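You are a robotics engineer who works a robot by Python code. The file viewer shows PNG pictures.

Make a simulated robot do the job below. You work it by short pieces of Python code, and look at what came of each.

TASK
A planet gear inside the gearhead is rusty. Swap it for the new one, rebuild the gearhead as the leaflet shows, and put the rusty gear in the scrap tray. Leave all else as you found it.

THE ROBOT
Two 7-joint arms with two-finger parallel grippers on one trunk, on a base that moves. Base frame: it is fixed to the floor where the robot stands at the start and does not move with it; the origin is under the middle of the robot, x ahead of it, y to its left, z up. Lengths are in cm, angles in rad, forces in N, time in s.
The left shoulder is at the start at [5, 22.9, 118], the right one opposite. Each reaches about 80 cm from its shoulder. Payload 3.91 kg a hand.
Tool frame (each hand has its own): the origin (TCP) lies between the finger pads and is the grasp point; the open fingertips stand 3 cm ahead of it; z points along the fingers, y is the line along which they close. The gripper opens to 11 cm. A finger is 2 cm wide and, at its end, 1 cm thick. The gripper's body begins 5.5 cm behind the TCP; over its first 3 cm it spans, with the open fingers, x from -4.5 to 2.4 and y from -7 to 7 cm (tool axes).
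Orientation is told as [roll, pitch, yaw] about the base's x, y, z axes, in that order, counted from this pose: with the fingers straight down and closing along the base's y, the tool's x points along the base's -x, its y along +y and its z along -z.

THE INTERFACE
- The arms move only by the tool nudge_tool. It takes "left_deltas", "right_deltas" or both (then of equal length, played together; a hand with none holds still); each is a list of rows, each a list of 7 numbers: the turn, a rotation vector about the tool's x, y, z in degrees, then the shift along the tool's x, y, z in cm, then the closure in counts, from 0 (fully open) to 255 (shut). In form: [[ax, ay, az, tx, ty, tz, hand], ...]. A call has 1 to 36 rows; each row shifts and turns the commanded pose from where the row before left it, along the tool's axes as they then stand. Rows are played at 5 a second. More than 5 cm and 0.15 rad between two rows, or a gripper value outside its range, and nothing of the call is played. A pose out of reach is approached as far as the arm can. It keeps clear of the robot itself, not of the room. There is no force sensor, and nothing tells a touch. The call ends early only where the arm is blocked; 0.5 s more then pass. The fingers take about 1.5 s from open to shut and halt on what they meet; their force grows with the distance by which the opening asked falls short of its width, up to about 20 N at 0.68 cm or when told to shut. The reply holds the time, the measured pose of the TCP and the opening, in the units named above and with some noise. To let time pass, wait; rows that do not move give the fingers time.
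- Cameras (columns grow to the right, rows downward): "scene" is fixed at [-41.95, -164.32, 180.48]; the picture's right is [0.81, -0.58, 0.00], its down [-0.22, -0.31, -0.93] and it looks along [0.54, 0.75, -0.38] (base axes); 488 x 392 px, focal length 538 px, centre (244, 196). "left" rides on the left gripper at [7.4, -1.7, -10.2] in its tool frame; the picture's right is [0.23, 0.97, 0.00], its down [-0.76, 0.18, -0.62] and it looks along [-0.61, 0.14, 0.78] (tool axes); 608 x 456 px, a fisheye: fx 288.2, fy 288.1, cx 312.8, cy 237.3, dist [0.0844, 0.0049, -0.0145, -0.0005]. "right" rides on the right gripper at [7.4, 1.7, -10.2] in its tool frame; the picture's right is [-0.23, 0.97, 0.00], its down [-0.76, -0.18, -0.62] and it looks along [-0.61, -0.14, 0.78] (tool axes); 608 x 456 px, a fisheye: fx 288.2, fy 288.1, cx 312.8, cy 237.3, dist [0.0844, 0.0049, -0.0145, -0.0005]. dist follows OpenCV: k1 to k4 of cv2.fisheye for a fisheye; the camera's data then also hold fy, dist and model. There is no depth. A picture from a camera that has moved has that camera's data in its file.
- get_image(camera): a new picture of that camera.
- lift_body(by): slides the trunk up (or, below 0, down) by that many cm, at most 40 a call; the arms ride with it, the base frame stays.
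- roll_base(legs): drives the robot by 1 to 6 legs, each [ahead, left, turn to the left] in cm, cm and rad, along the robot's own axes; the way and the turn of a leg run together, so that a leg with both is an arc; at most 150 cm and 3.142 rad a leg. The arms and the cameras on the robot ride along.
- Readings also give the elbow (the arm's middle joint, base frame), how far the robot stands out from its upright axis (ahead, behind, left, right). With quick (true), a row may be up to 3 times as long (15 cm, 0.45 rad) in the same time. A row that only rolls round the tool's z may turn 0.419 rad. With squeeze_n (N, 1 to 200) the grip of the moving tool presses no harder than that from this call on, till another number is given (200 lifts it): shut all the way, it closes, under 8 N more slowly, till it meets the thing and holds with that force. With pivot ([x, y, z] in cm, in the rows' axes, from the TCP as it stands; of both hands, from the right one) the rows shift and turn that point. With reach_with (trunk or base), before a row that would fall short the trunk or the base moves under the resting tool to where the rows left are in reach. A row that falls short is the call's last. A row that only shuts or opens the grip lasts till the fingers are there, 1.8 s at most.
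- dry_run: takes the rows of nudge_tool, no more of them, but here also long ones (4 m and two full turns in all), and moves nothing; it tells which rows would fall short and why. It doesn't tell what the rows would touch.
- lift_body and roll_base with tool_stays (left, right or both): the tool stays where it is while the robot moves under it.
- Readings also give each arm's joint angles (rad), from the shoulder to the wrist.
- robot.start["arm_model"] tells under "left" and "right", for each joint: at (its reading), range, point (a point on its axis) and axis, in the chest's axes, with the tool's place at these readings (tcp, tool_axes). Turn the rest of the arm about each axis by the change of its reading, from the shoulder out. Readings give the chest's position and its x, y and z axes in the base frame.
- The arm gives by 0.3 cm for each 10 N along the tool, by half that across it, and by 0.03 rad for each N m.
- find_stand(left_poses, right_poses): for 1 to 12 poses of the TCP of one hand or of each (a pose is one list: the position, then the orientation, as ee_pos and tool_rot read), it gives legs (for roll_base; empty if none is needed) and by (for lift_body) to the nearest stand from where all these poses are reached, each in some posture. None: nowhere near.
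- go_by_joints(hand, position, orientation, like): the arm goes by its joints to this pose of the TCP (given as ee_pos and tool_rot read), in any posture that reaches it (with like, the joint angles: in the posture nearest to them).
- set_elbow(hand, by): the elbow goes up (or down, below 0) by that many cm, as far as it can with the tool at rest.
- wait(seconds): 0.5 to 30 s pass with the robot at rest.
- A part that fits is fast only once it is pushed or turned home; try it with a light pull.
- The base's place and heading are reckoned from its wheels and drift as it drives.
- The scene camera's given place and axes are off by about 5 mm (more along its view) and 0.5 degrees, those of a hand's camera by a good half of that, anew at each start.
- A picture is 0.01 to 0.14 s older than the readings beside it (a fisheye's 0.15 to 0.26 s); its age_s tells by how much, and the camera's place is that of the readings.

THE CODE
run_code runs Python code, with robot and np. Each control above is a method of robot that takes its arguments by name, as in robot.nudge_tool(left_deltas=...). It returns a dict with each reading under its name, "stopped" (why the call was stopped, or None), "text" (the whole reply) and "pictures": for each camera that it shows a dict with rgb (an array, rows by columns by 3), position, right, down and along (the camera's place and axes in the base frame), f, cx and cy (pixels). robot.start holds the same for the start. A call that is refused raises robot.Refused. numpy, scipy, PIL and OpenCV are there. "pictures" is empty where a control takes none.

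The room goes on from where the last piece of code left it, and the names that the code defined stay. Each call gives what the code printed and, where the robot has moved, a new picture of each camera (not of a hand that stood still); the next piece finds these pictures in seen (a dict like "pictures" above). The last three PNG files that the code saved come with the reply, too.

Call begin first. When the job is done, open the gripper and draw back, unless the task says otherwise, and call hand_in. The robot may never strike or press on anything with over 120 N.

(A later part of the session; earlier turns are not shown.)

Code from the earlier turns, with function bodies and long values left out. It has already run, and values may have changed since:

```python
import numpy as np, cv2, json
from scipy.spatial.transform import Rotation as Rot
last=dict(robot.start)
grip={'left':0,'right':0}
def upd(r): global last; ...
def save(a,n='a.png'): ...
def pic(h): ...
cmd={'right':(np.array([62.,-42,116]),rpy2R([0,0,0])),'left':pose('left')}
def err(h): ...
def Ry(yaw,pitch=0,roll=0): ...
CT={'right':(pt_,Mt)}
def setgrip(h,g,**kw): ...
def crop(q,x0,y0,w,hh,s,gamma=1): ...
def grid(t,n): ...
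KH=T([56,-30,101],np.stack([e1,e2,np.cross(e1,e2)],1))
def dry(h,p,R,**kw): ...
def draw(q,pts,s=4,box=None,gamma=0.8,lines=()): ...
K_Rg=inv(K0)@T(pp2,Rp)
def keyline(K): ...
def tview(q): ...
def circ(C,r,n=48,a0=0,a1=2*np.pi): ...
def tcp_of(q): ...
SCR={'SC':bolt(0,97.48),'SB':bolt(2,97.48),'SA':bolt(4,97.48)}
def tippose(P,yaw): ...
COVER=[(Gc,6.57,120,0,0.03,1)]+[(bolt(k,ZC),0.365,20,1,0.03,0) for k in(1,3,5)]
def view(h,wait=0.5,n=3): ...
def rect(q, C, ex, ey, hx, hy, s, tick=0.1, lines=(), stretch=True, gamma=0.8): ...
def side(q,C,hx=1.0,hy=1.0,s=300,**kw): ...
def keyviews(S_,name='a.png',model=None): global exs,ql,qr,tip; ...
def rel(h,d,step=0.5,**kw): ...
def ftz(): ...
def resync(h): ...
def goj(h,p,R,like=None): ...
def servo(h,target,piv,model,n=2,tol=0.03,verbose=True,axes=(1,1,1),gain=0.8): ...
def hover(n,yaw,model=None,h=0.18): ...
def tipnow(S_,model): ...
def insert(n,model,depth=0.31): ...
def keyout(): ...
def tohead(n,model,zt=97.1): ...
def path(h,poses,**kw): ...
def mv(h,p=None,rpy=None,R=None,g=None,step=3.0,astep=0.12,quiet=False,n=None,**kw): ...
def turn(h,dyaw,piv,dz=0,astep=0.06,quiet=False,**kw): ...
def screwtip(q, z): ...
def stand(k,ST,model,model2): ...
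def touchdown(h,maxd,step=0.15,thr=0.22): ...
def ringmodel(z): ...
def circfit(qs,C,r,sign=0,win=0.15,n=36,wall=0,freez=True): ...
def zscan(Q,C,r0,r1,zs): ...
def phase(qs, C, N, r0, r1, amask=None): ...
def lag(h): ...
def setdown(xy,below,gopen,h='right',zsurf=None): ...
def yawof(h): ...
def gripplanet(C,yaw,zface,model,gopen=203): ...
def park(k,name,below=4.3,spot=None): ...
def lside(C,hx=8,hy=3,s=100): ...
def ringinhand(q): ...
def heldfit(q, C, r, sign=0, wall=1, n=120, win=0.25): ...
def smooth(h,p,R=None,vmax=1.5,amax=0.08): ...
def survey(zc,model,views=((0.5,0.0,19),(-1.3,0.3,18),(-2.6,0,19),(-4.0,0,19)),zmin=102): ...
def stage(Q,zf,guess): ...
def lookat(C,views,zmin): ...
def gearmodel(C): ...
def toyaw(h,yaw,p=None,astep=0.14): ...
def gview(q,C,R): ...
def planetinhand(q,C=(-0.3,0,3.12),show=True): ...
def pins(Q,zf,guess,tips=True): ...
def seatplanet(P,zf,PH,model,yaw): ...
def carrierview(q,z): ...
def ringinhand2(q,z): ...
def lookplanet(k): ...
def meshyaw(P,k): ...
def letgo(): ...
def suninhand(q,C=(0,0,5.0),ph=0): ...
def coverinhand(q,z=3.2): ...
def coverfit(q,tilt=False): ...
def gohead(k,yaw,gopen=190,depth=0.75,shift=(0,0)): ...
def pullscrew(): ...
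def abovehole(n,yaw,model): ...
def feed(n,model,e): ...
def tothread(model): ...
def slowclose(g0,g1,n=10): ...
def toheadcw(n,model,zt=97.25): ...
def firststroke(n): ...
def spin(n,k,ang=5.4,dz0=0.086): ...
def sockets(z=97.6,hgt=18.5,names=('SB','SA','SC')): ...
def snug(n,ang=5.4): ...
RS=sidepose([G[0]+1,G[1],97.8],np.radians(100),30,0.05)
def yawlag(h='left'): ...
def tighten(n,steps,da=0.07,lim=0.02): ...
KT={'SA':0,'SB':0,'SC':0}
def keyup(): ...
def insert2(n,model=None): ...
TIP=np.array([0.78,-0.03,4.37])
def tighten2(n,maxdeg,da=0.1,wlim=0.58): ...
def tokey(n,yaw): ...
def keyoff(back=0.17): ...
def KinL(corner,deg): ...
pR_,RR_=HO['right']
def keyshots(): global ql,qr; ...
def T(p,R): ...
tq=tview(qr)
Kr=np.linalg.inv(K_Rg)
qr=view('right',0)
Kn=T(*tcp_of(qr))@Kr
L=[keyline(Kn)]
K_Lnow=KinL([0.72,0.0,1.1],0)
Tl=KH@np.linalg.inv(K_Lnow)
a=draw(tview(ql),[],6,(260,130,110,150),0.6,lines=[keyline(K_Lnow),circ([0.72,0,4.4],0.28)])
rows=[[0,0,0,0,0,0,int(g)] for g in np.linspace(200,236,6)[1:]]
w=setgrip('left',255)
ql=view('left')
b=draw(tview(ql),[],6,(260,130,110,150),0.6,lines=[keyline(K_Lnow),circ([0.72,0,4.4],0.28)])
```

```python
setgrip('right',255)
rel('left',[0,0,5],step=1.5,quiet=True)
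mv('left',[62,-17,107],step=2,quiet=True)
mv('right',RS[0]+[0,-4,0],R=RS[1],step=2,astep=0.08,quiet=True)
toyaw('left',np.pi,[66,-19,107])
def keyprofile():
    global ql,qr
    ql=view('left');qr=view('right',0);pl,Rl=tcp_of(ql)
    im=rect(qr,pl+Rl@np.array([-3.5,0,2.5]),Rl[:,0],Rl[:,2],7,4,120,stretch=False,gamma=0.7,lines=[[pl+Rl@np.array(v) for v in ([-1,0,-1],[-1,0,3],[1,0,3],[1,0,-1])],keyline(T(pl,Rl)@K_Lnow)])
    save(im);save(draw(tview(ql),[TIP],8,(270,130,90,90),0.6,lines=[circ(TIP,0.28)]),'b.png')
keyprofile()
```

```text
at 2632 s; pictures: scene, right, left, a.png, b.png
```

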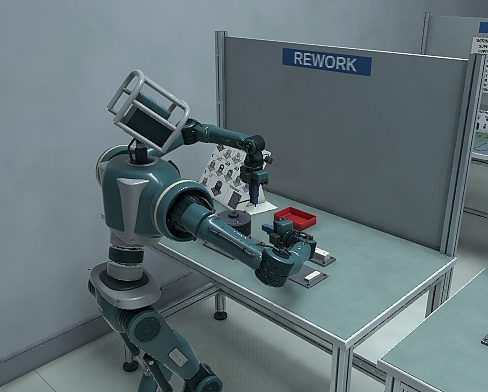

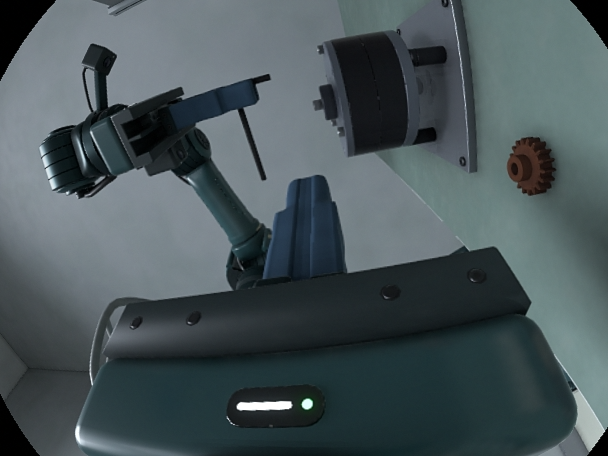

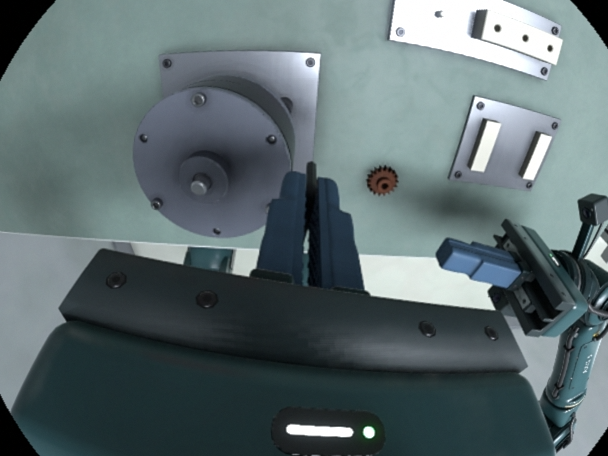

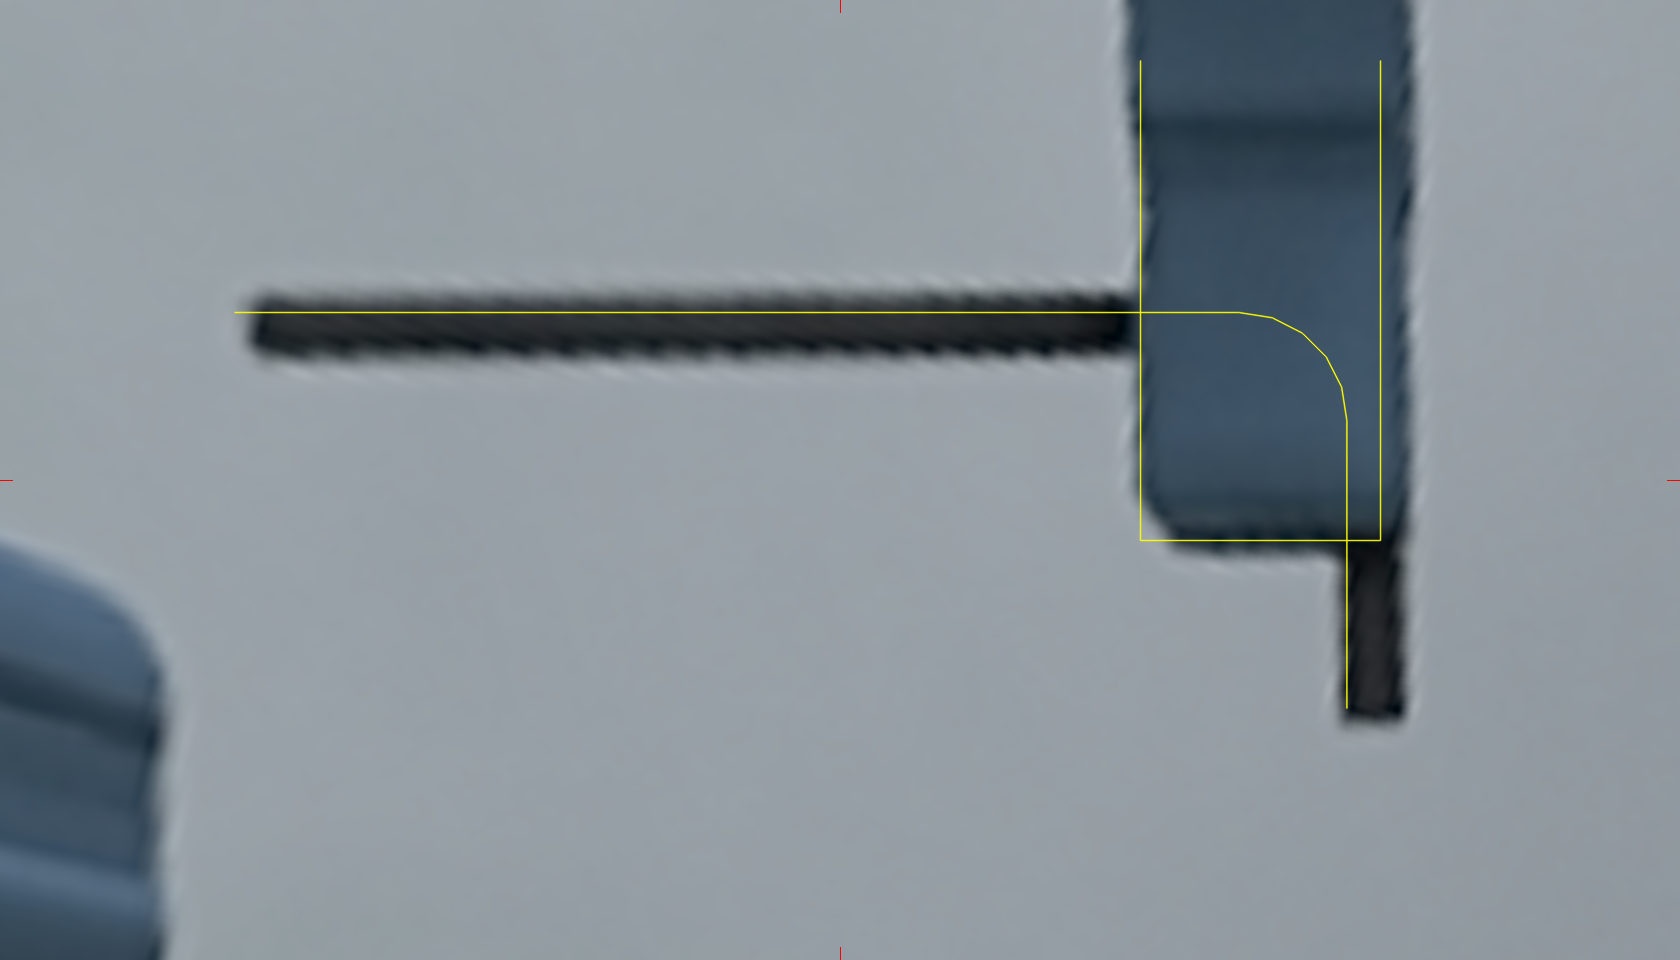

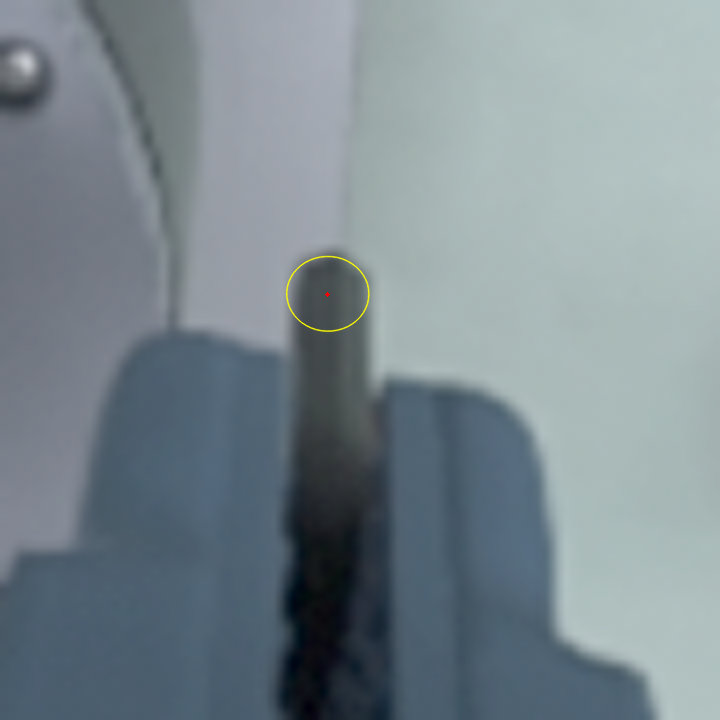

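```python
TIP=np.array([0.86,-0.03,4.45]);K_Lnow=KinL([0.86,0,1.15],0)
mv('left',[62,-5,111],step=2.5,quiet=True);toyaw('left',1.5,[58,18,110])
def right_up():
    mv('right',RS[0]+[0,-6,6],step=2,quiet=True);mv('right',[62,-42,110],R=Ry(-1.5),step=2,astep=0.1,quiet=True)
def right_side(back=4):
    toyaw('right',-1.5,[62,-42,110]);setgrip('right',255)
    mv('right',RS[0]+[0,-6,6],R=RS[1],step=2,astep=0.1,quiet=True);mv('right',RS[0]+[0,-back,0],step=1.5,quiet=True)
right_up();setgrip('right',208)
SO,im=sockets();save(im,'c.png')
```

```text
SB [ 61.11  -14.762 105.375] [58.741 -7.354 97.6    0.44 ] [42.5 40.2 34.  28.9 27.1 26.3 26.1 26.6] [ 0.3  1.   2.   4.1  6.8  9.1 10.3 10.4]
SA [ 55.989 -23.86  105.375] [ 60.279 -17.359  97.6     0.433] [18.9 21.   4.9 51.9 48.7 46.7 45.8 45.5] [ 0.1  0.3  0.1  1.4  3.4  6.1  9.6 13.2]
SC [ 63.825 -17.475 105.375] [ 68.151 -11.004  97.6     0.436] [22.5 23.5 16.6 57.5 55.9 55.9 56.4 57.1] [ 0.1  0.3  0.1  1.1  3.1  6.2  9.8 12.7]
at 2652 s; pictures: scene, right, left, c.png
```

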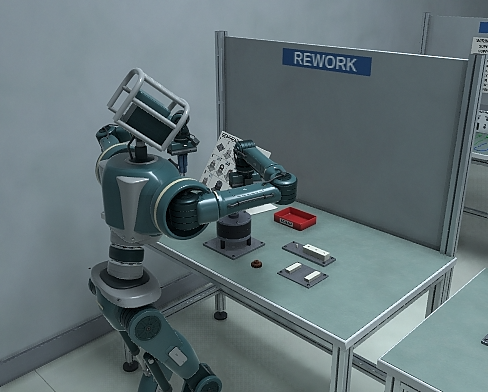

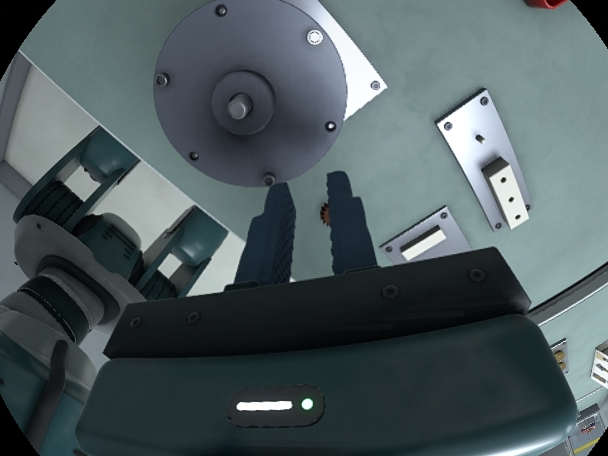

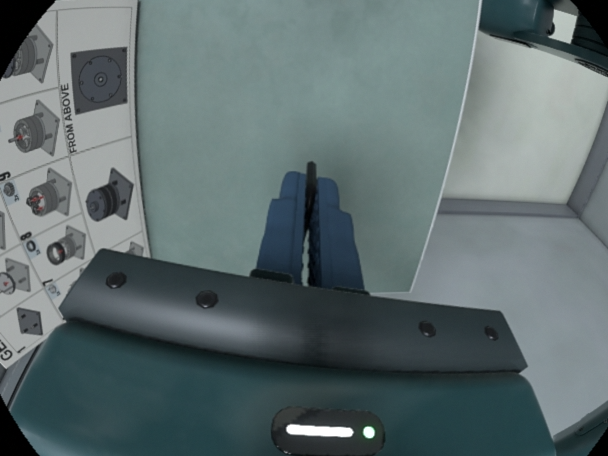

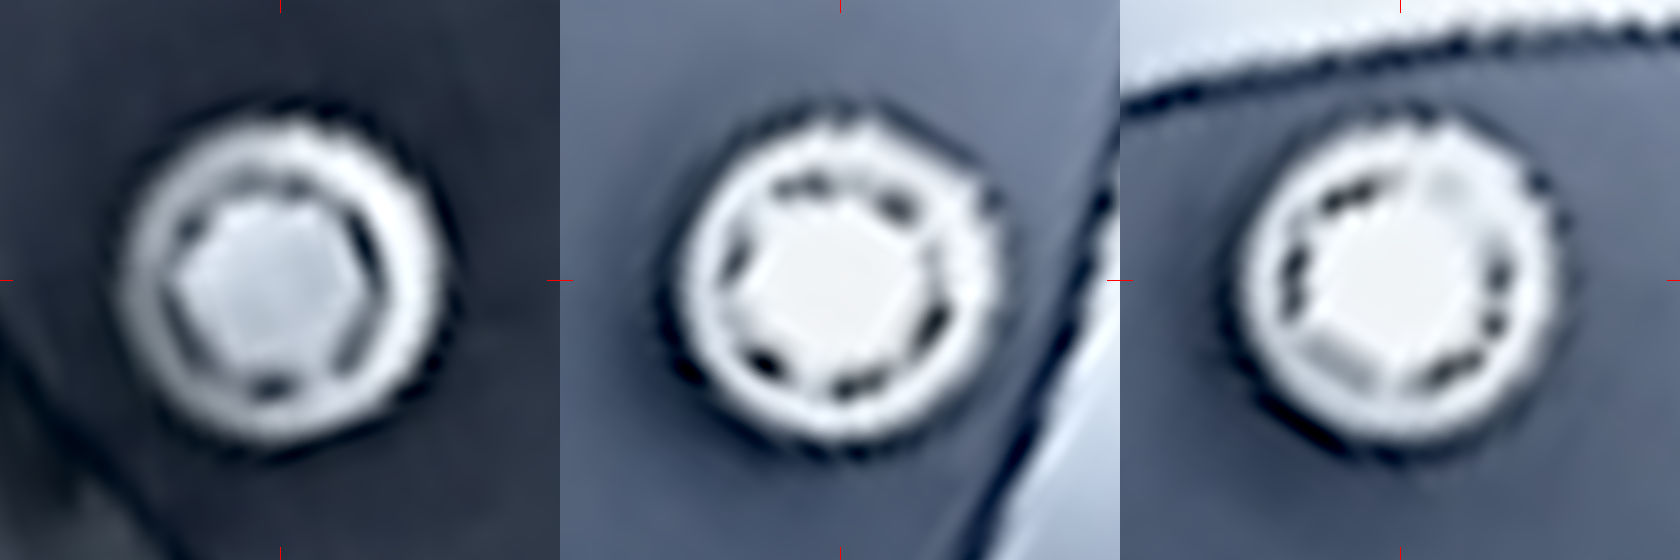

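```python
for n in SCR: SCR[n]=np.array([*SO[n][1][:2],97.58])
right_side(4)
yaw=np.radians(46+180-2)
mv('left',[60,-5,111],step=2.5,quiet=True)
p,R=tippose(SCR['SA']+[0,0,6],yaw);toyaw('left',yaw,p)
q,e=hover('SA',yaw,COVER)
keyviews(SCR['SA']);print(last['left_joint angles'])
```

```text
servo err [ 0.199 -0.168 -0.024]
servo err [ 0.047 -0.045 -0.006]
servo err [ 0.121 -0.029  0.096]
servo err [0.004 0.052 0.072]
servo err [ 0.011  0.056 -0.031]
servo err [-0.061 -0.038  0.047]
servo err [ 0.084 -0.001 -0.049]
locate [ 0.184 -0.132  0.002] [-0.891 -0.518 -0.701] [67, 0, 17, 18] med 0.24
tip-screw by left [ 0.084 -0.002  0.134] tool [ 0.059  0.06  -0.134] err [ 0.224 -0.014  0.044] [ 0.    -0.     0.004] w 0.43
side ex [ 0.958  0.285 -0.   ]
[1.897, 0.236, -1.833, 1.815, -1.299, 1.325, 2.276]
at 2677 s; pictures: scene, right, left, a.png
```

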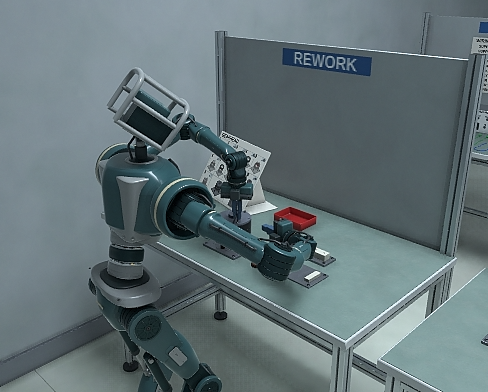

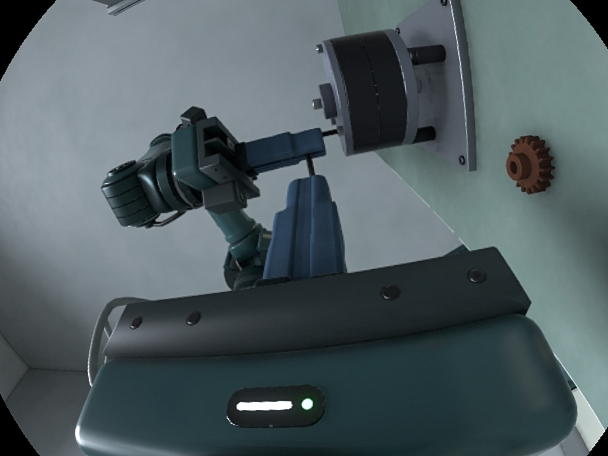

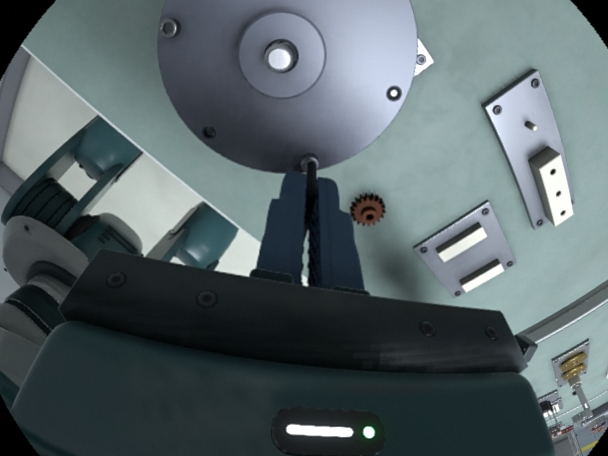

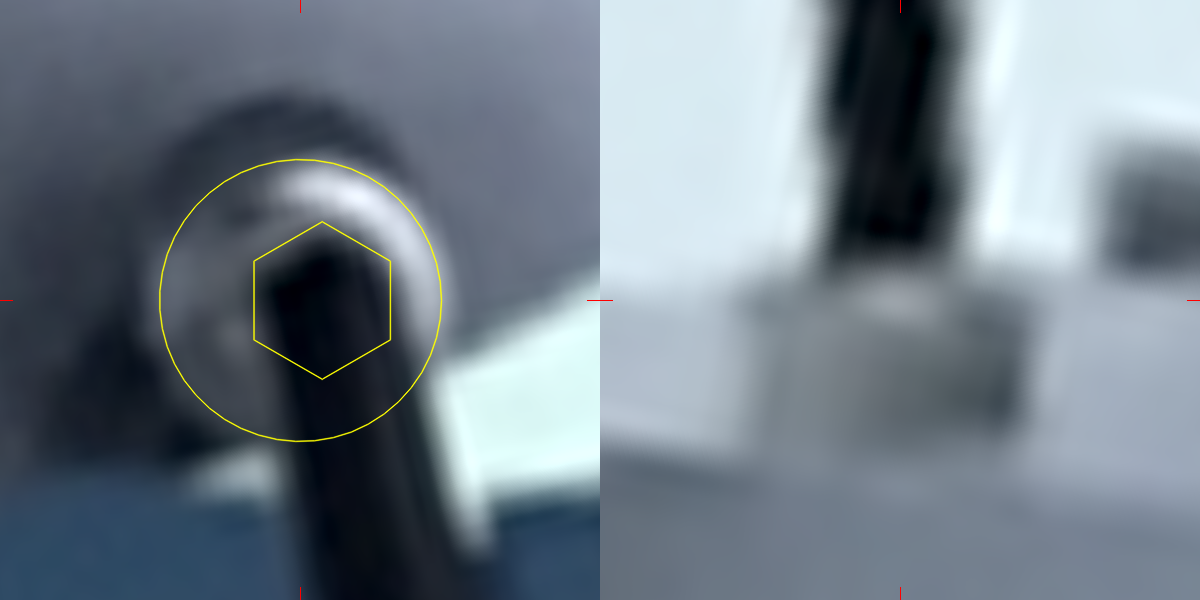

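```python
TIP=np.array([0.81,-0.02,4.45])
def insert3(n):
    q,e=servo('left',SCR[n]+[0,0,0.25],TIP,COVER,n=3,tol=0.045)
    rel('left',[-0.5*e[0],-0.5*e[1],-e[2]-0.25-0.25],step=0.07,quiet=True)
    e,q=tipnow(SCR[n],COVER);l=lag('left');print('pushed',e,'lag %.2f'%l)
    if l>0.4: rel('left',[0,0,0.6],quiet=True);return False
    for da in(-0.05,0.1,0.04,-0.18,0.09):
        if e[2]<-0.16: break
        turn('left',da,TIP,astep=0.025,quiet=True);e,q=tipnow(SCR[n],COVER);print(da,e,err('left')[0])
    if e[2]<-0.16:
        rel('left',[0,0,-0.27-e[2]],step=0.05,quiet=True);e,q=tipnow(SCR[n],COVER);print('in',e,'yaw %.1f'%np.degrees(yawof('left')),err('left')[0],'lag %.2f'%lag('left'))
    return e[2]<-0.19
KT['SA']=0
ok=insert3('SA');keyviews(SCR['SA'])
if ok:
    tighten2('SA',60,da=0.08,wlim=0.53)
    save(side(view('right'),SCR['SA']+[0,0,1.8],7.5,3.2,100,stretch=False,gamma=0.6)[0],'b.png')
```

```text
servo err [ 0.054 -0.043 -0.114]
servo err [-0.027  0.014 -0.024]
pushed [ 0.     0.015 -0.209] lag 0.10
in [ 0.001  0.017 -0.21 ] yaw -136.0 [0.159 0.004 0.214] lag 0.16
locate [ 0.182 -0.125  0.113] [-0.309 -0.681 -0.519] [68, 0, 19, 17] med 0.28
tip-screw by left [ 0.002  0.014 -0.209] tool [ 0.01  -0.009  0.209] err [0.159 0.004 0.214] [ 0.003 -0.006  0.002] w 0.43
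side ex [ 0.958  0.285 -0.   ]
5:11/0.43 9:6/0.43 14:5/0.43 18:6/0.43 23:2/0.43 28:8/0.43 32:7/0.43 37:8/0.43 41:10/0.44 46:12/0.44 50:11/0.44 55:10/0.44 60:8/0.44 64:9/0.44
yaw 159.9 tip [-0.023  0.053 -0.277] q7 1.187
at 2699 s; pictures: scene, left, a.png, b.png
```

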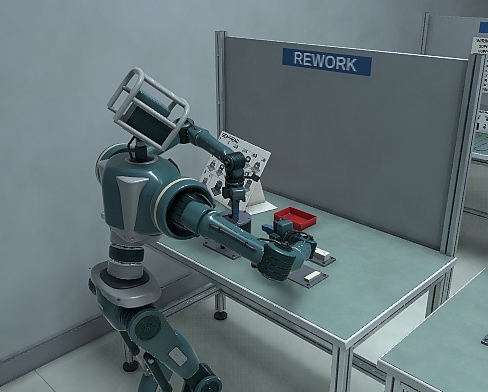

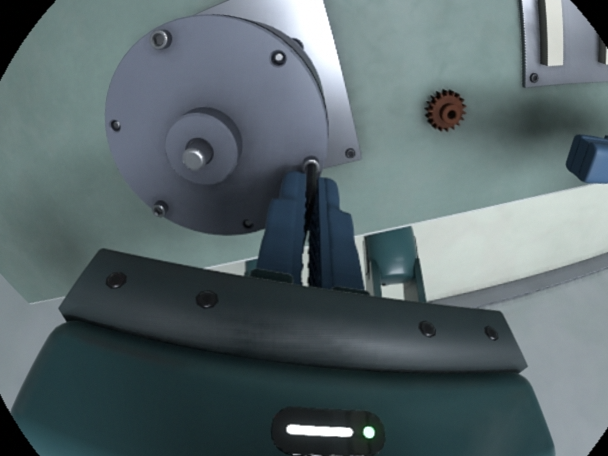

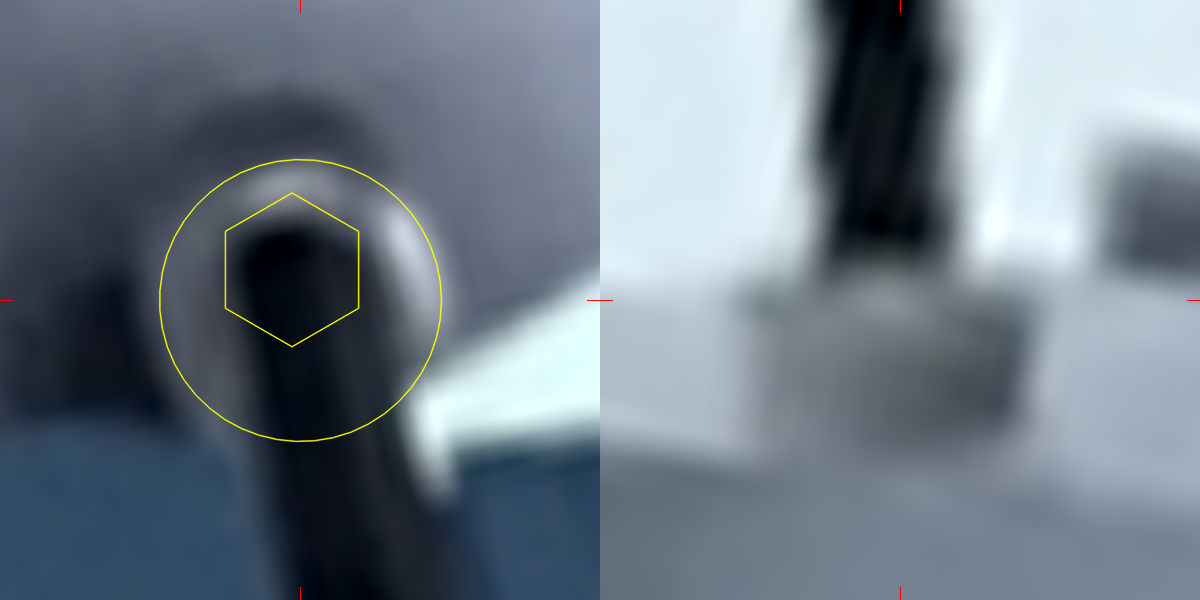

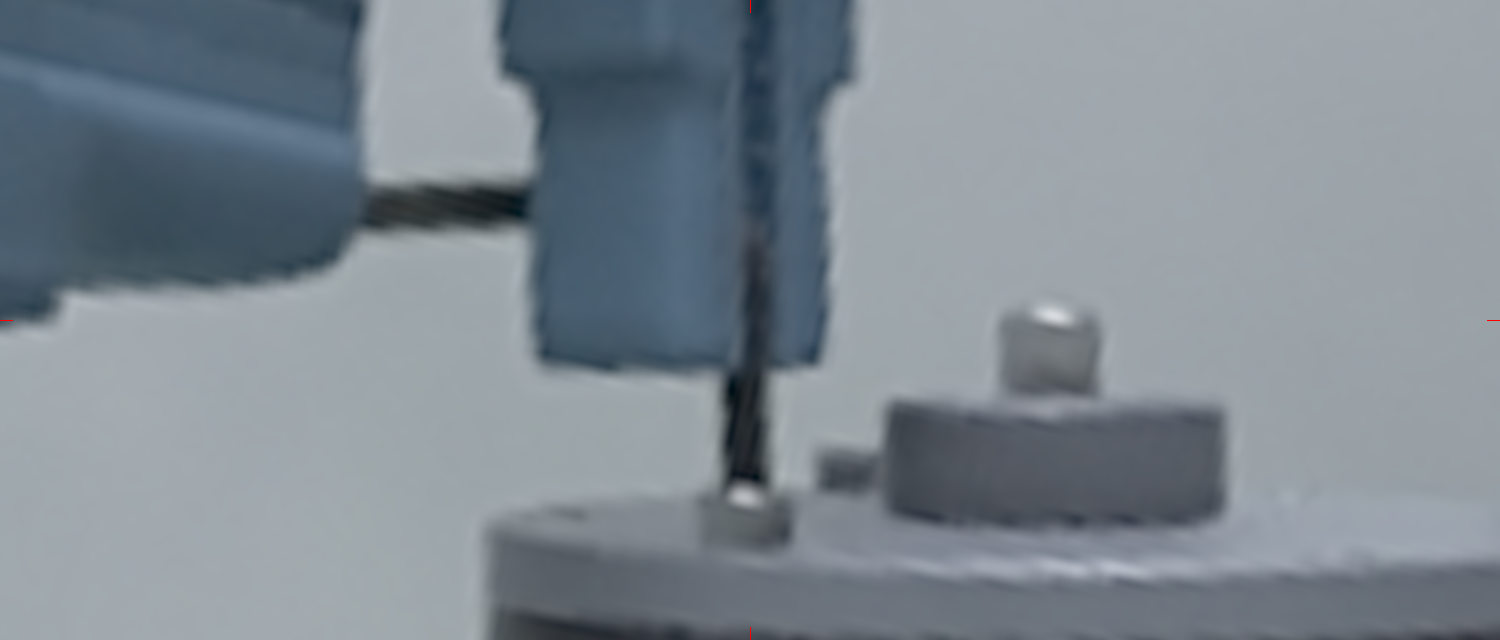

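```python
print('lag',lag('left'),err('left'))
w=tighten2('SA',200,da=0.06,wlim=0.52)
save(side(view('right'),SCR['SA']+[0,0,1.8],7.5,3.2,100,stretch=False,gamma=0.6)[0],'b.png');print(err('left'))
```

```text
lag 0.20866646313184845 (array([ 0.2  , -0.042,  0.204]), array([ 0.003, -0.001,  0.009]))
68:11/0.44 71:13/0.44 74:9/0.44 78:7/0.44 81:8/0.44 85:10/0.44 88:11/0.44 92:10/0.44 95:5/0.44 99:10/0.44 102:11/0.44 105:7/0.47 109:12/0.47 112:8/0.47 116:10/0.47 119:6/0.47 123:6/0.47 126:8/0.47 129:10/0.47 133:12/0.47 136:7/0.47 140:13/0.47 143:10/0.47 147:13/0.47 150:15/0.47 154:8/0.48 157:14/0.48 160:12/0.48 164:11/0.49 167:13/0.54
yaw 56.7 tip [-0.117  0.05  -0.293] q7 -0.639
(array([ 0.085, -0.016,  0.104]), array([-0.   , -0.002,  0.013]))
at 2734 s; pictures: scene, left, b.png
```

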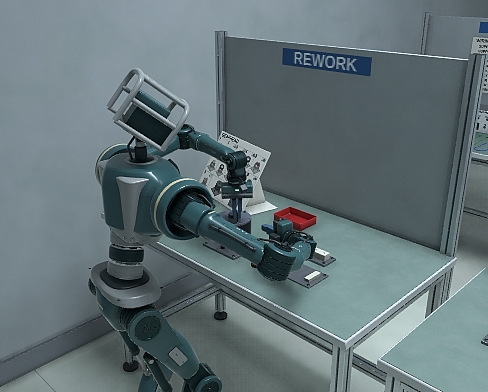

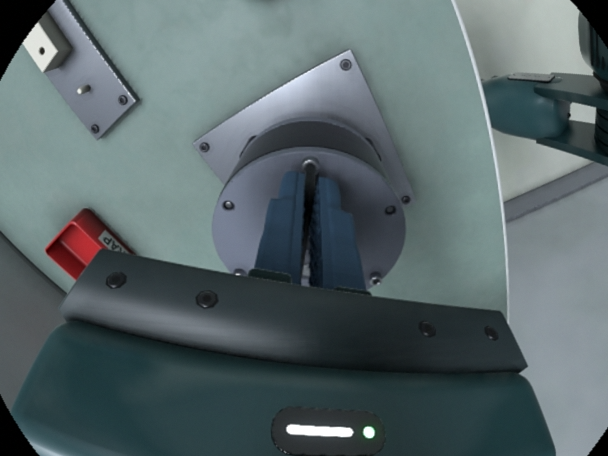

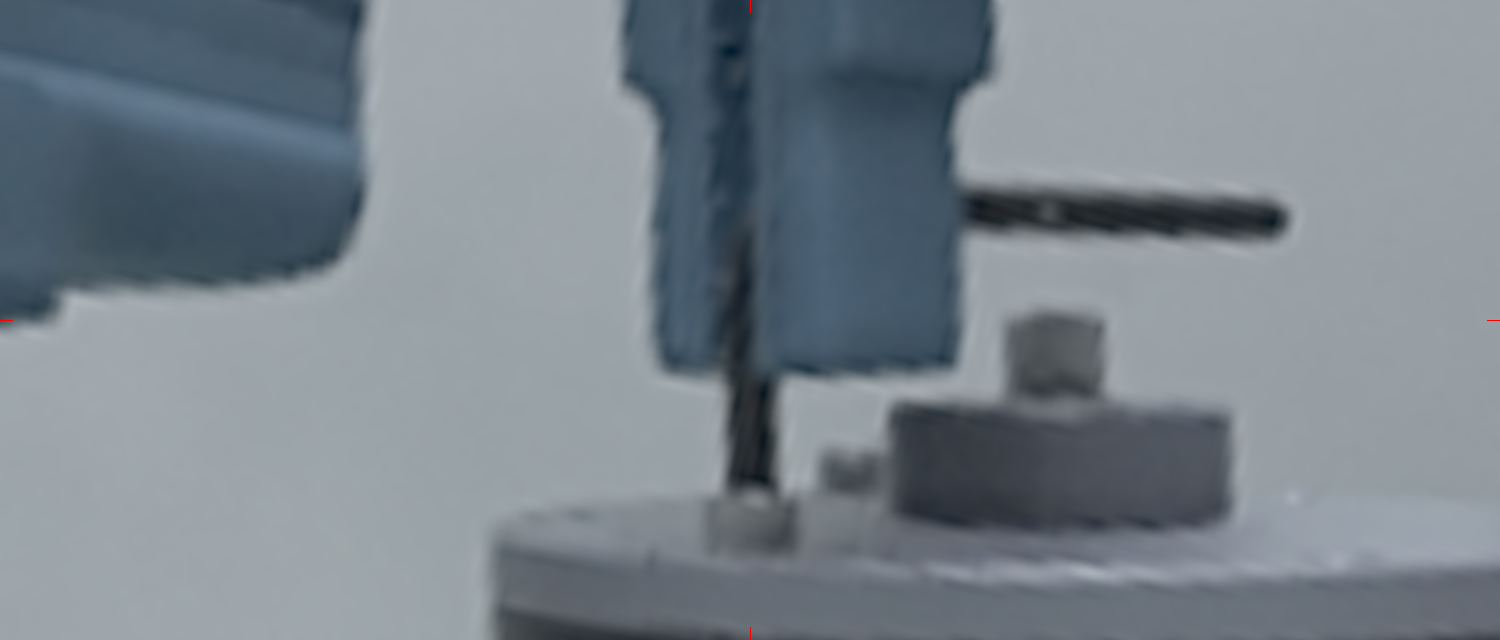

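```python
def keylift(n,back=0.11,h=0.65):
    turn('left',back,TIP,astep=0.03,quiet=True)
    e,q=tipnow(SCR[n],COVER);print('before lift',e,last['left_gripper_width'],'yaw %.1f'%np.degrees(yawof('left')))
    rel('left',[0,0,0.3],step=0.1,quiet=True);print('lag',lag('left'))
    turn('left',0.02,TIP,dz=0.1,quiet=True);turn('left',-0.02,TIP,dz=0.1,quiet=True)
    l=lag('left');print('lag',l)
    if l<-0.25: print('stuck');return False
    rel('left',[0,0,h-0.5],step=0.1,quiet=True);return True
def tipcheck(name='k.png'):
    q=view('left');save(draw(tview(q),[TIP],8,(270,130,90,90),0.6,lines=[circ(TIP,0.28)]),name)
if keylift('SA'):
    rel('left',[0,0,2.0],step=0.7,quiet=True)
    turn('left',np.radians(3)-yawof('left'),TIP,astep=0.12)
    tipcheck()
    save(side(view('right'),SCR['SA']+[2,0,2.8],7.5,3.6,100,stretch=False,gamma=0.6,lines=[keyline(T(*tcp_of(view('left',0)))@K_Lnow)])[0],'b.png')
```

```text
before lift [-0.019  0.024 -0.273] 0.42 yaw 63.0
lag -0.17640958714074628
lag 0.053590417113525746
yaw 0.052 err [ 0.297 -0.071 -0.076] [-2.047  0.876 -2.333] w 0.42 q7 -1.599
at 2743 s; pictures: scene, left, k.png, b.png
```

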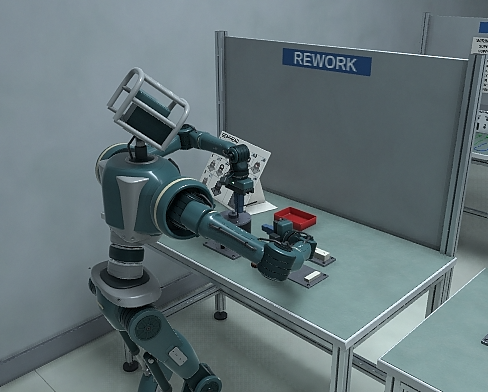

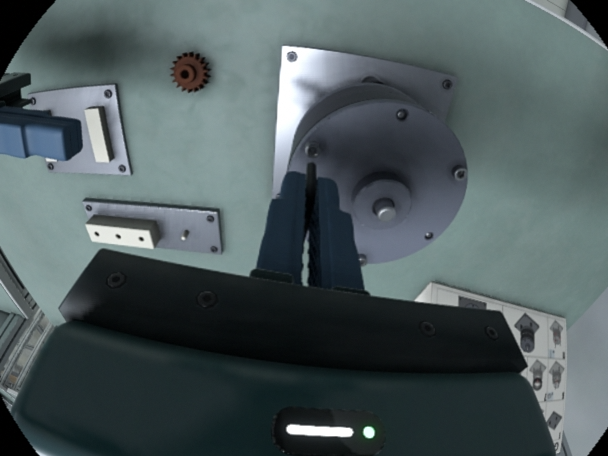

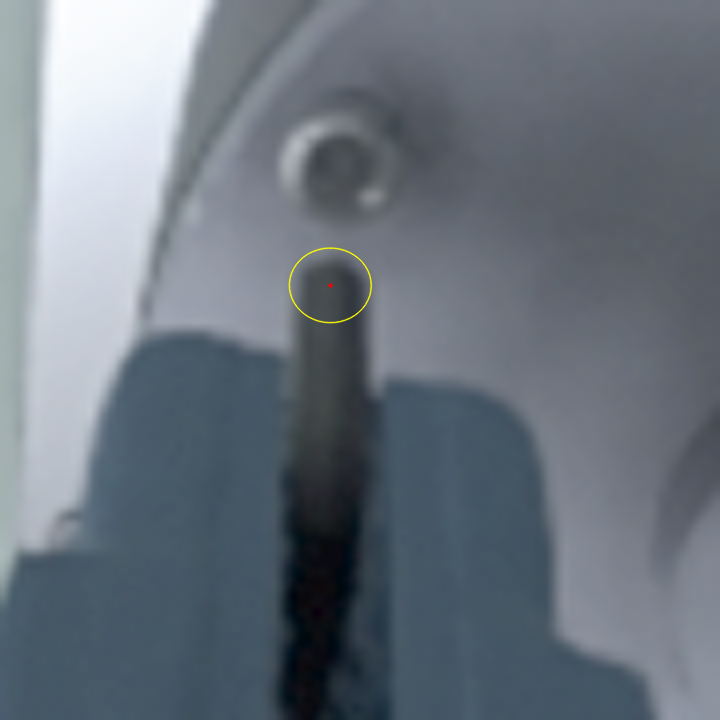

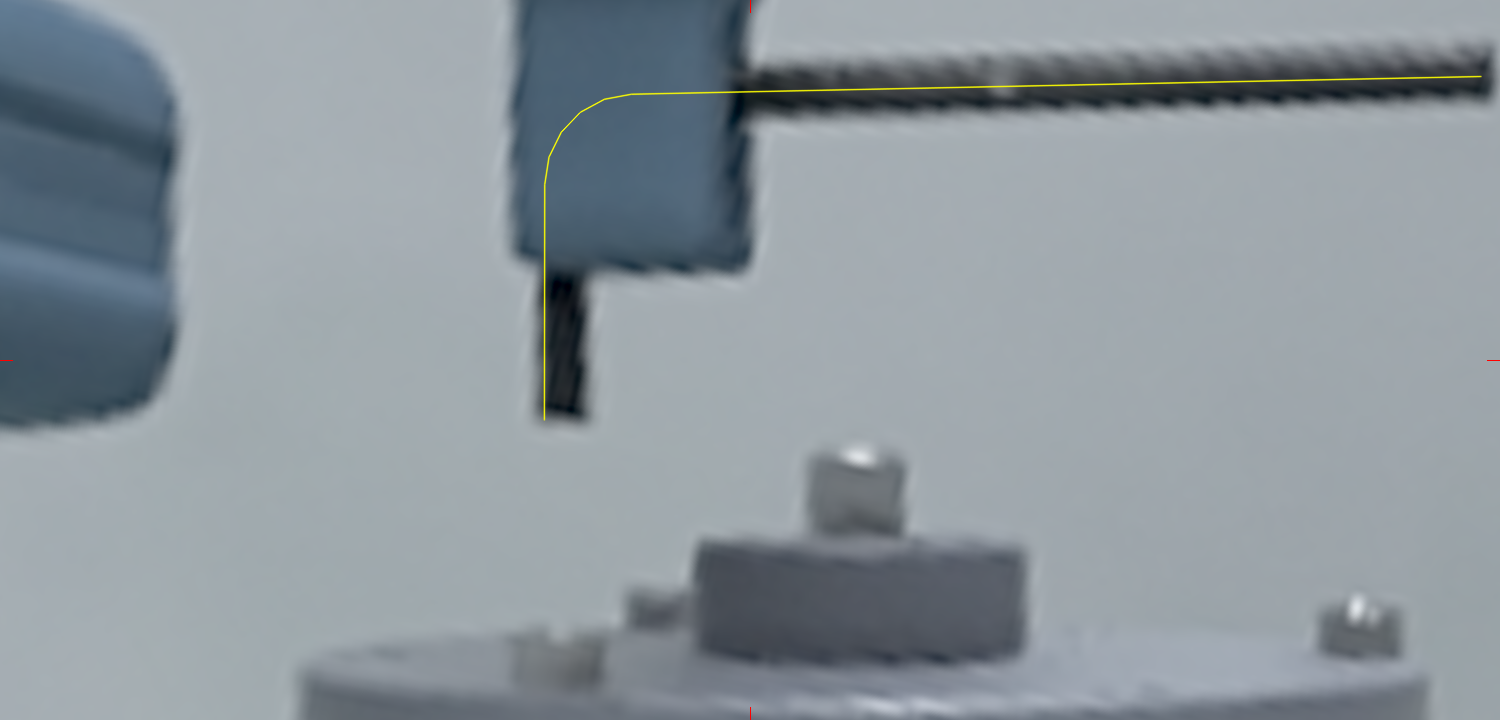

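```python
TIP=np.array([0.78,-0.02,4.42]);K_Lnow=KinL([0.78,0,1.12],0)
rel('left',[0,0,-1.6],step=0.5,quiet=True)
ok=insert3('SA');print(ok)
if ok:
    setgrip('right',213)
    Kc=T(*tcp_of(view('left')))@K_Lnow;Tr=Kc@K_Rg;print(Tr)
    a=np.arctan2(Kc[1,0],Kc[0,0]);Rr=Rot.from_euler('z',a-np.arctan2(KH[1,0],KH[0,0])).as_matrix()@RR_;pr=Tr[:3,3]+[0,0,-0.05]
    dry('right',pr-Rr[:,2]*10,Rr)
    mv('right',pr-Rr[:,2]*10,R=Rr,step=2,astep=0.08,quiet=True)
    mv('right',pr-Rr[:,2]*3,step=1.2)
    keyshots()
```

```text
servo err [ 0.063 -0.071  0.436]
servo err [-0.006  0.014  0.086]
servo err [-0.013 -0.001  0.006]
pushed [-0.026  0.034 -0.018] lag 0.29
-0.05 [-0.036  0.024 -0.01 ] [ 0.028 -0.029  0.264]
0.1 [-0.022  0.018 -0.223] [ 0.161 -0.039  0.044]
in [-0.025  0.034 -0.249] yaw 5.9 [ 0.161 -0.009  0.094] lag 0.06
True
[[  0.824  -0.001  -0.566  67.502]
 [  0.566   0.001   0.824 -18.494]
 [ -0.001  -1.      0.001 100.598]
 [  0.      0.      0.      1.   ]]
every row is in reach
right [69.1, -20.89, 100.55] [-1.573, 0.0, -2.542] w 1.78 err [-0.097  0.076  0.004] [ 0.002  0.001 -0.002]
key in right tool (point at 6.14): [-0.03  -0.055  5.244]
at 2758 s; pictures: scene, right, left, a.png
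```

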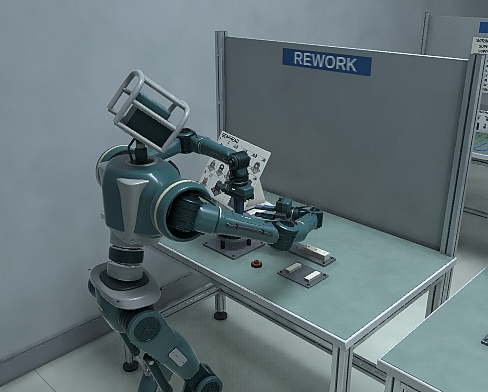

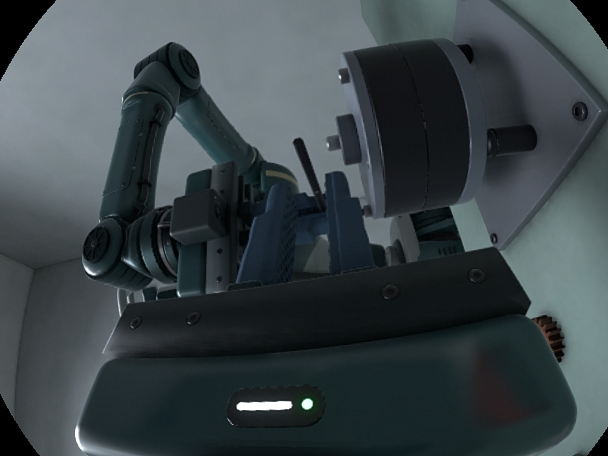

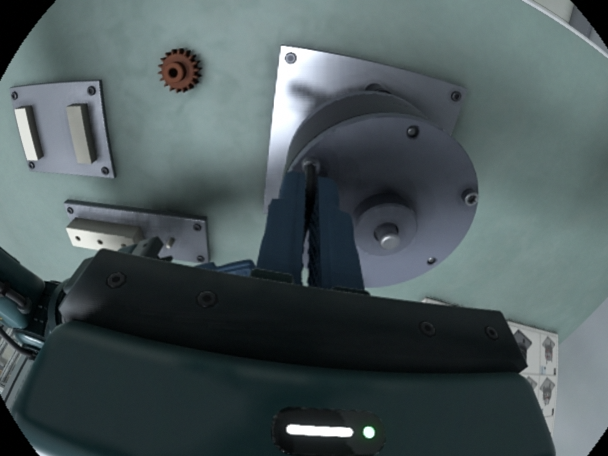

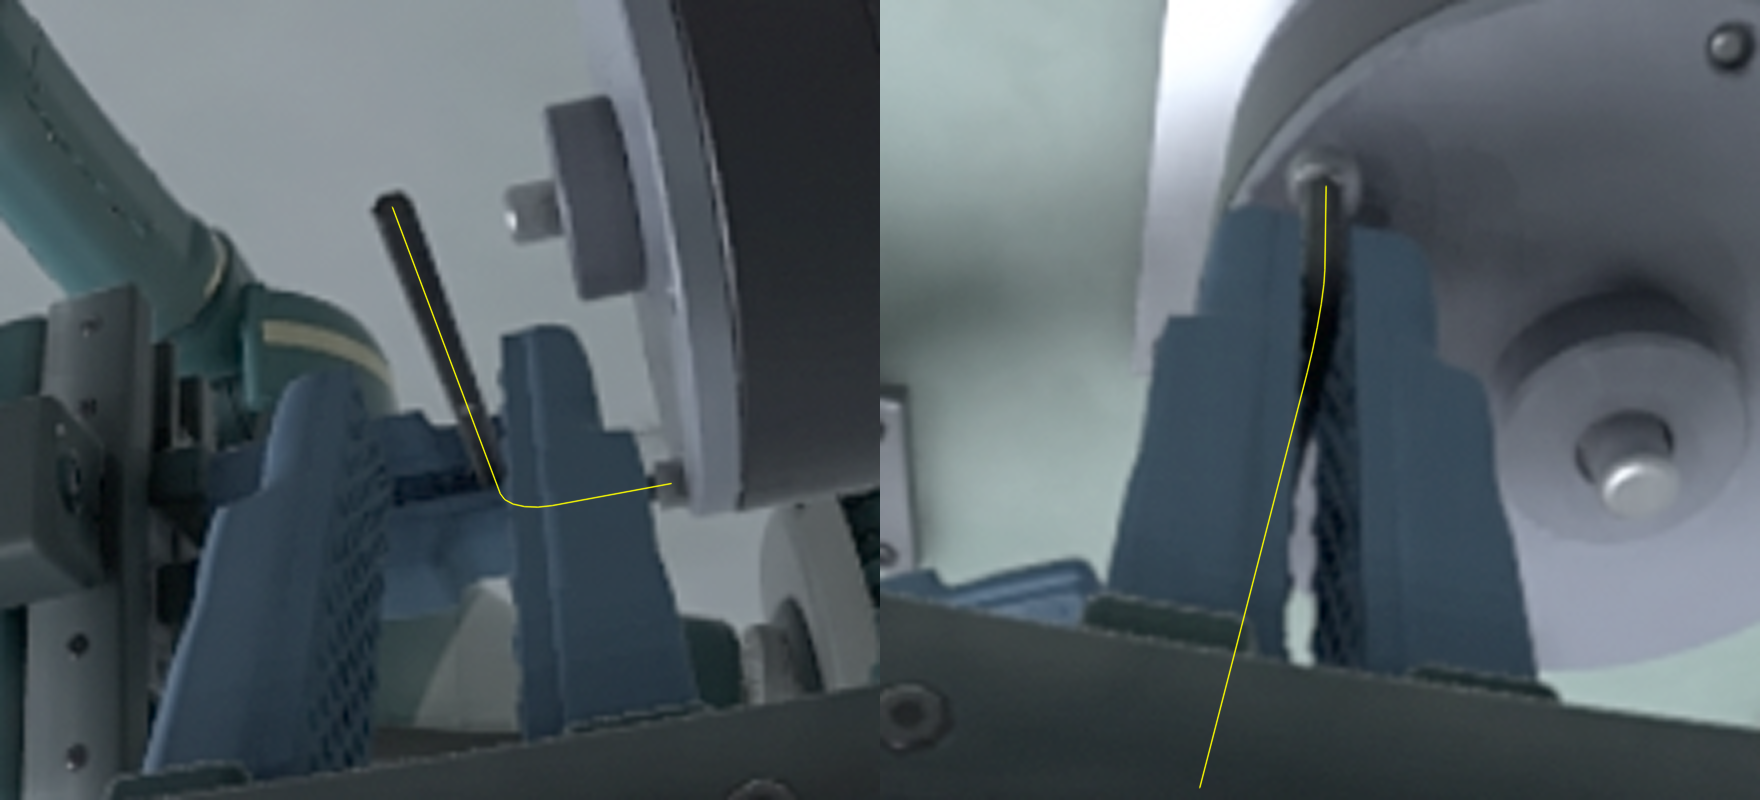

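```python
mv('right',pr+Rr[:,2]*0.35+[0,0,0.04],step=0.7,quiet=True)
print(slowclose(213,236,3));w=setgrip('right',255);print('w',w,last['left_gripper_width']);assert 0.35<w<0.7
def perr(h):
    q=pic(h);return (err(h)[0]+q['position']-cmd[h][1]@CT[h][0]-cmd[h][0])/2
def both(n,da):
    S_=SCR[n]
    for h in('right','left'):
        p,R=cmd[h];turn(h,da,R.T@(S_-p),astep=0.03,quiet=True)
def state(n):
    upd(robot.wait(seconds=0.5));e=perr('right');p,R=cmd['right'];r=(p+R@[0,0,1.9]-SCR[n])*[1,1,0];t=np.cross([0,0,1],r/np.linalg.norm(r))
    return float(e@t),last['left_gripper_width'],last['right_gripper_width']
s0=state('SA');print(s0);tl=[crop(pic('right'),270,135,70,80,4,0.7)];tot=0
for i in range(14):
    both('SA',-0.023);tot+=0.023;s=state('SA');print('%.1f deg  lag %.2f  wl %.2f wr %.2f'%(np.degrees(tot),s[0]-s0[0],s[1],s[2]),'left err',perr('left'))
    tl.append(crop(pic('right'),270,135,70,80,4,0.7))
    if s[0]-s0[0]>0.38 or s[1]>0.62: break
save(grid(tl,7) if len(tl)%7==0 else np.hstack([tl[0]]+tl[-5:]))
```

```text
0.75
w 0.48 0.42
(-0.0669428526765992, 0.42, 0.48)
1.3 deg  lag 0.06  wl 0.42 wr 0.47 left err [0.08  0.032 0.039]
2.6 deg  lag 0.15  wl 0.42 wr 0.47 left err [ 0.129 -0.016  0.079]
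4.0 deg  lag 0.14  wl 0.42 wr 0.48 left err [0.117 0.02  0.144]
5.3 deg  lag 0.16  wl 0.43 wr 0.48 left err [ 0.158 -0.079  0.084]
6.6 deg  lag 0.23  wl 0.43 wr 0.48 left err [ 0.168 -0.028  0.109]
7.9 deg  lag 0.41  wl 0.49 wr 0.48 left err [ 0.18  -0.038  0.099]
at 2771 s; pictures: scene, right, left, a.png
```

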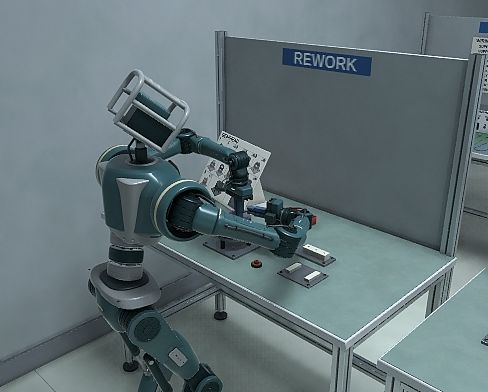

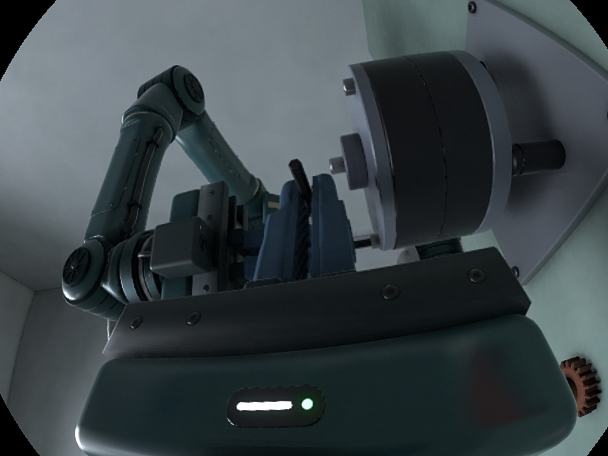

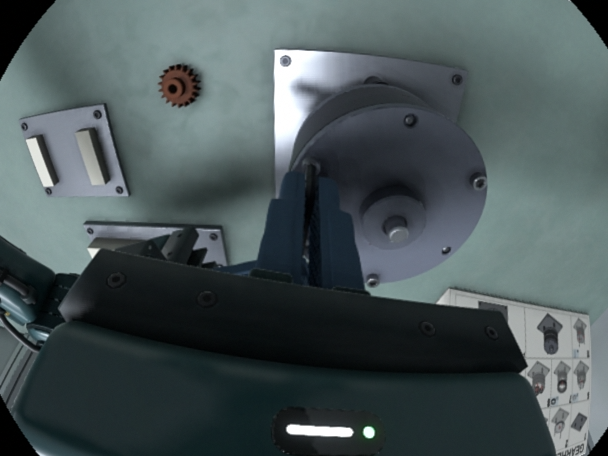

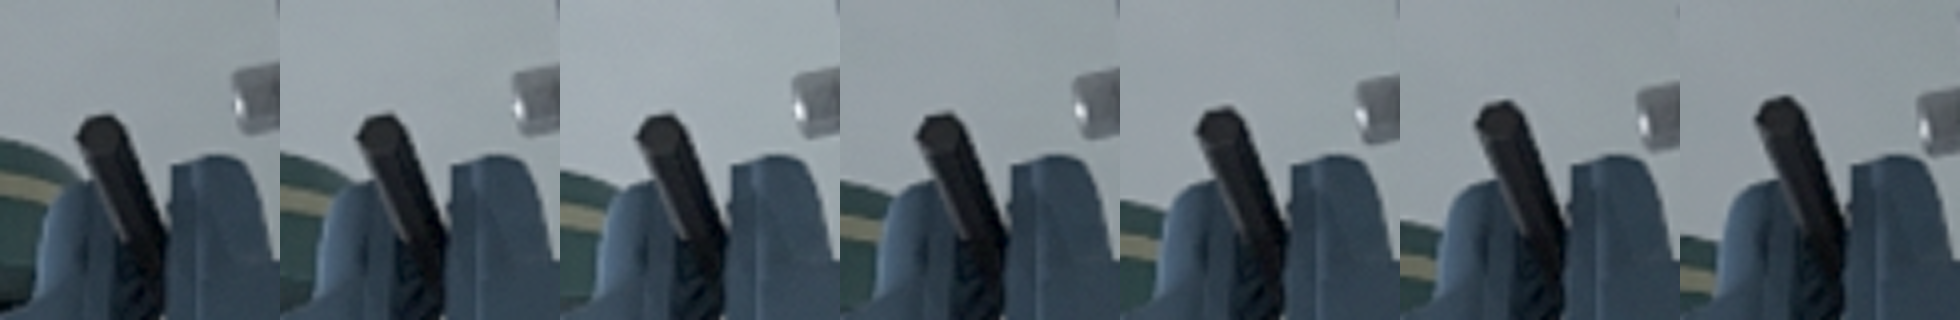

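```python
upd(robot.wait(seconds=1.0));s=state('SA');print('hold',s[0]-s0[0],s[1:],perr('right'))
both('SA',-0.02);tot+=0.02;s=state('SA');print('%.1f deg  lag %.2f  wl %.2f wr %.2f'%(np.degrees(tot),s[0]-s0[0],s[1],s[2]),perr('right'),'left err',perr('left'))
a=crop(pic('right'),270,135,70,80,5,0.7)
while tot>0.035:
    both('SA',0.025);tot-=0.025;s=state('SA');print('%.1f deg  lag %.2f  wl %.2f wr %.2f'%(np.degrees(tot),s[0]-s0[0],s[1],s[2]))
    if s[0]-s0[0]<0.0: break
b=crop(pic('right'),270,135,70,80,5,0.7)
setgrip('right',213);print(last['left_gripper_width']);c=crop(pic('right'),270,135,70,80,5,0.7)
p,R=cmd['right'];mv('right',p-R[:,2]*4,step=0.8,quiet=True);mv('right',p-R[:,2]*12,step=2,quiet=True)
save(np.hstack([a,b,c]));print(np.degrees(yawof('left')),tipnow(SCR['SA'],COVER)[0])
```

```text
hold 0.4020357132232632 (0.49, 0.48) [ 0.139  0.333 -0.022]
9.1 deg  lag 0.50  wl 0.51 wr 0.48 [0.041 0.427 0.108] left err [ 0.12  -0.098  0.124]
7.6 deg  lag 0.27  wl 0.49 wr 0.48
6.2 deg  lag 0.08  wl 0.51 wr 0.48
4.8 deg  lag 0.08  wl 0.46 wr 0.48
3.3 deg  lag -0.00  wl 0.46 wr 0.48
0.46
2.518532384472545 [-0.01   0.017 -0.239]
at 2784 s; pictures: scene, right, left, a.png
```

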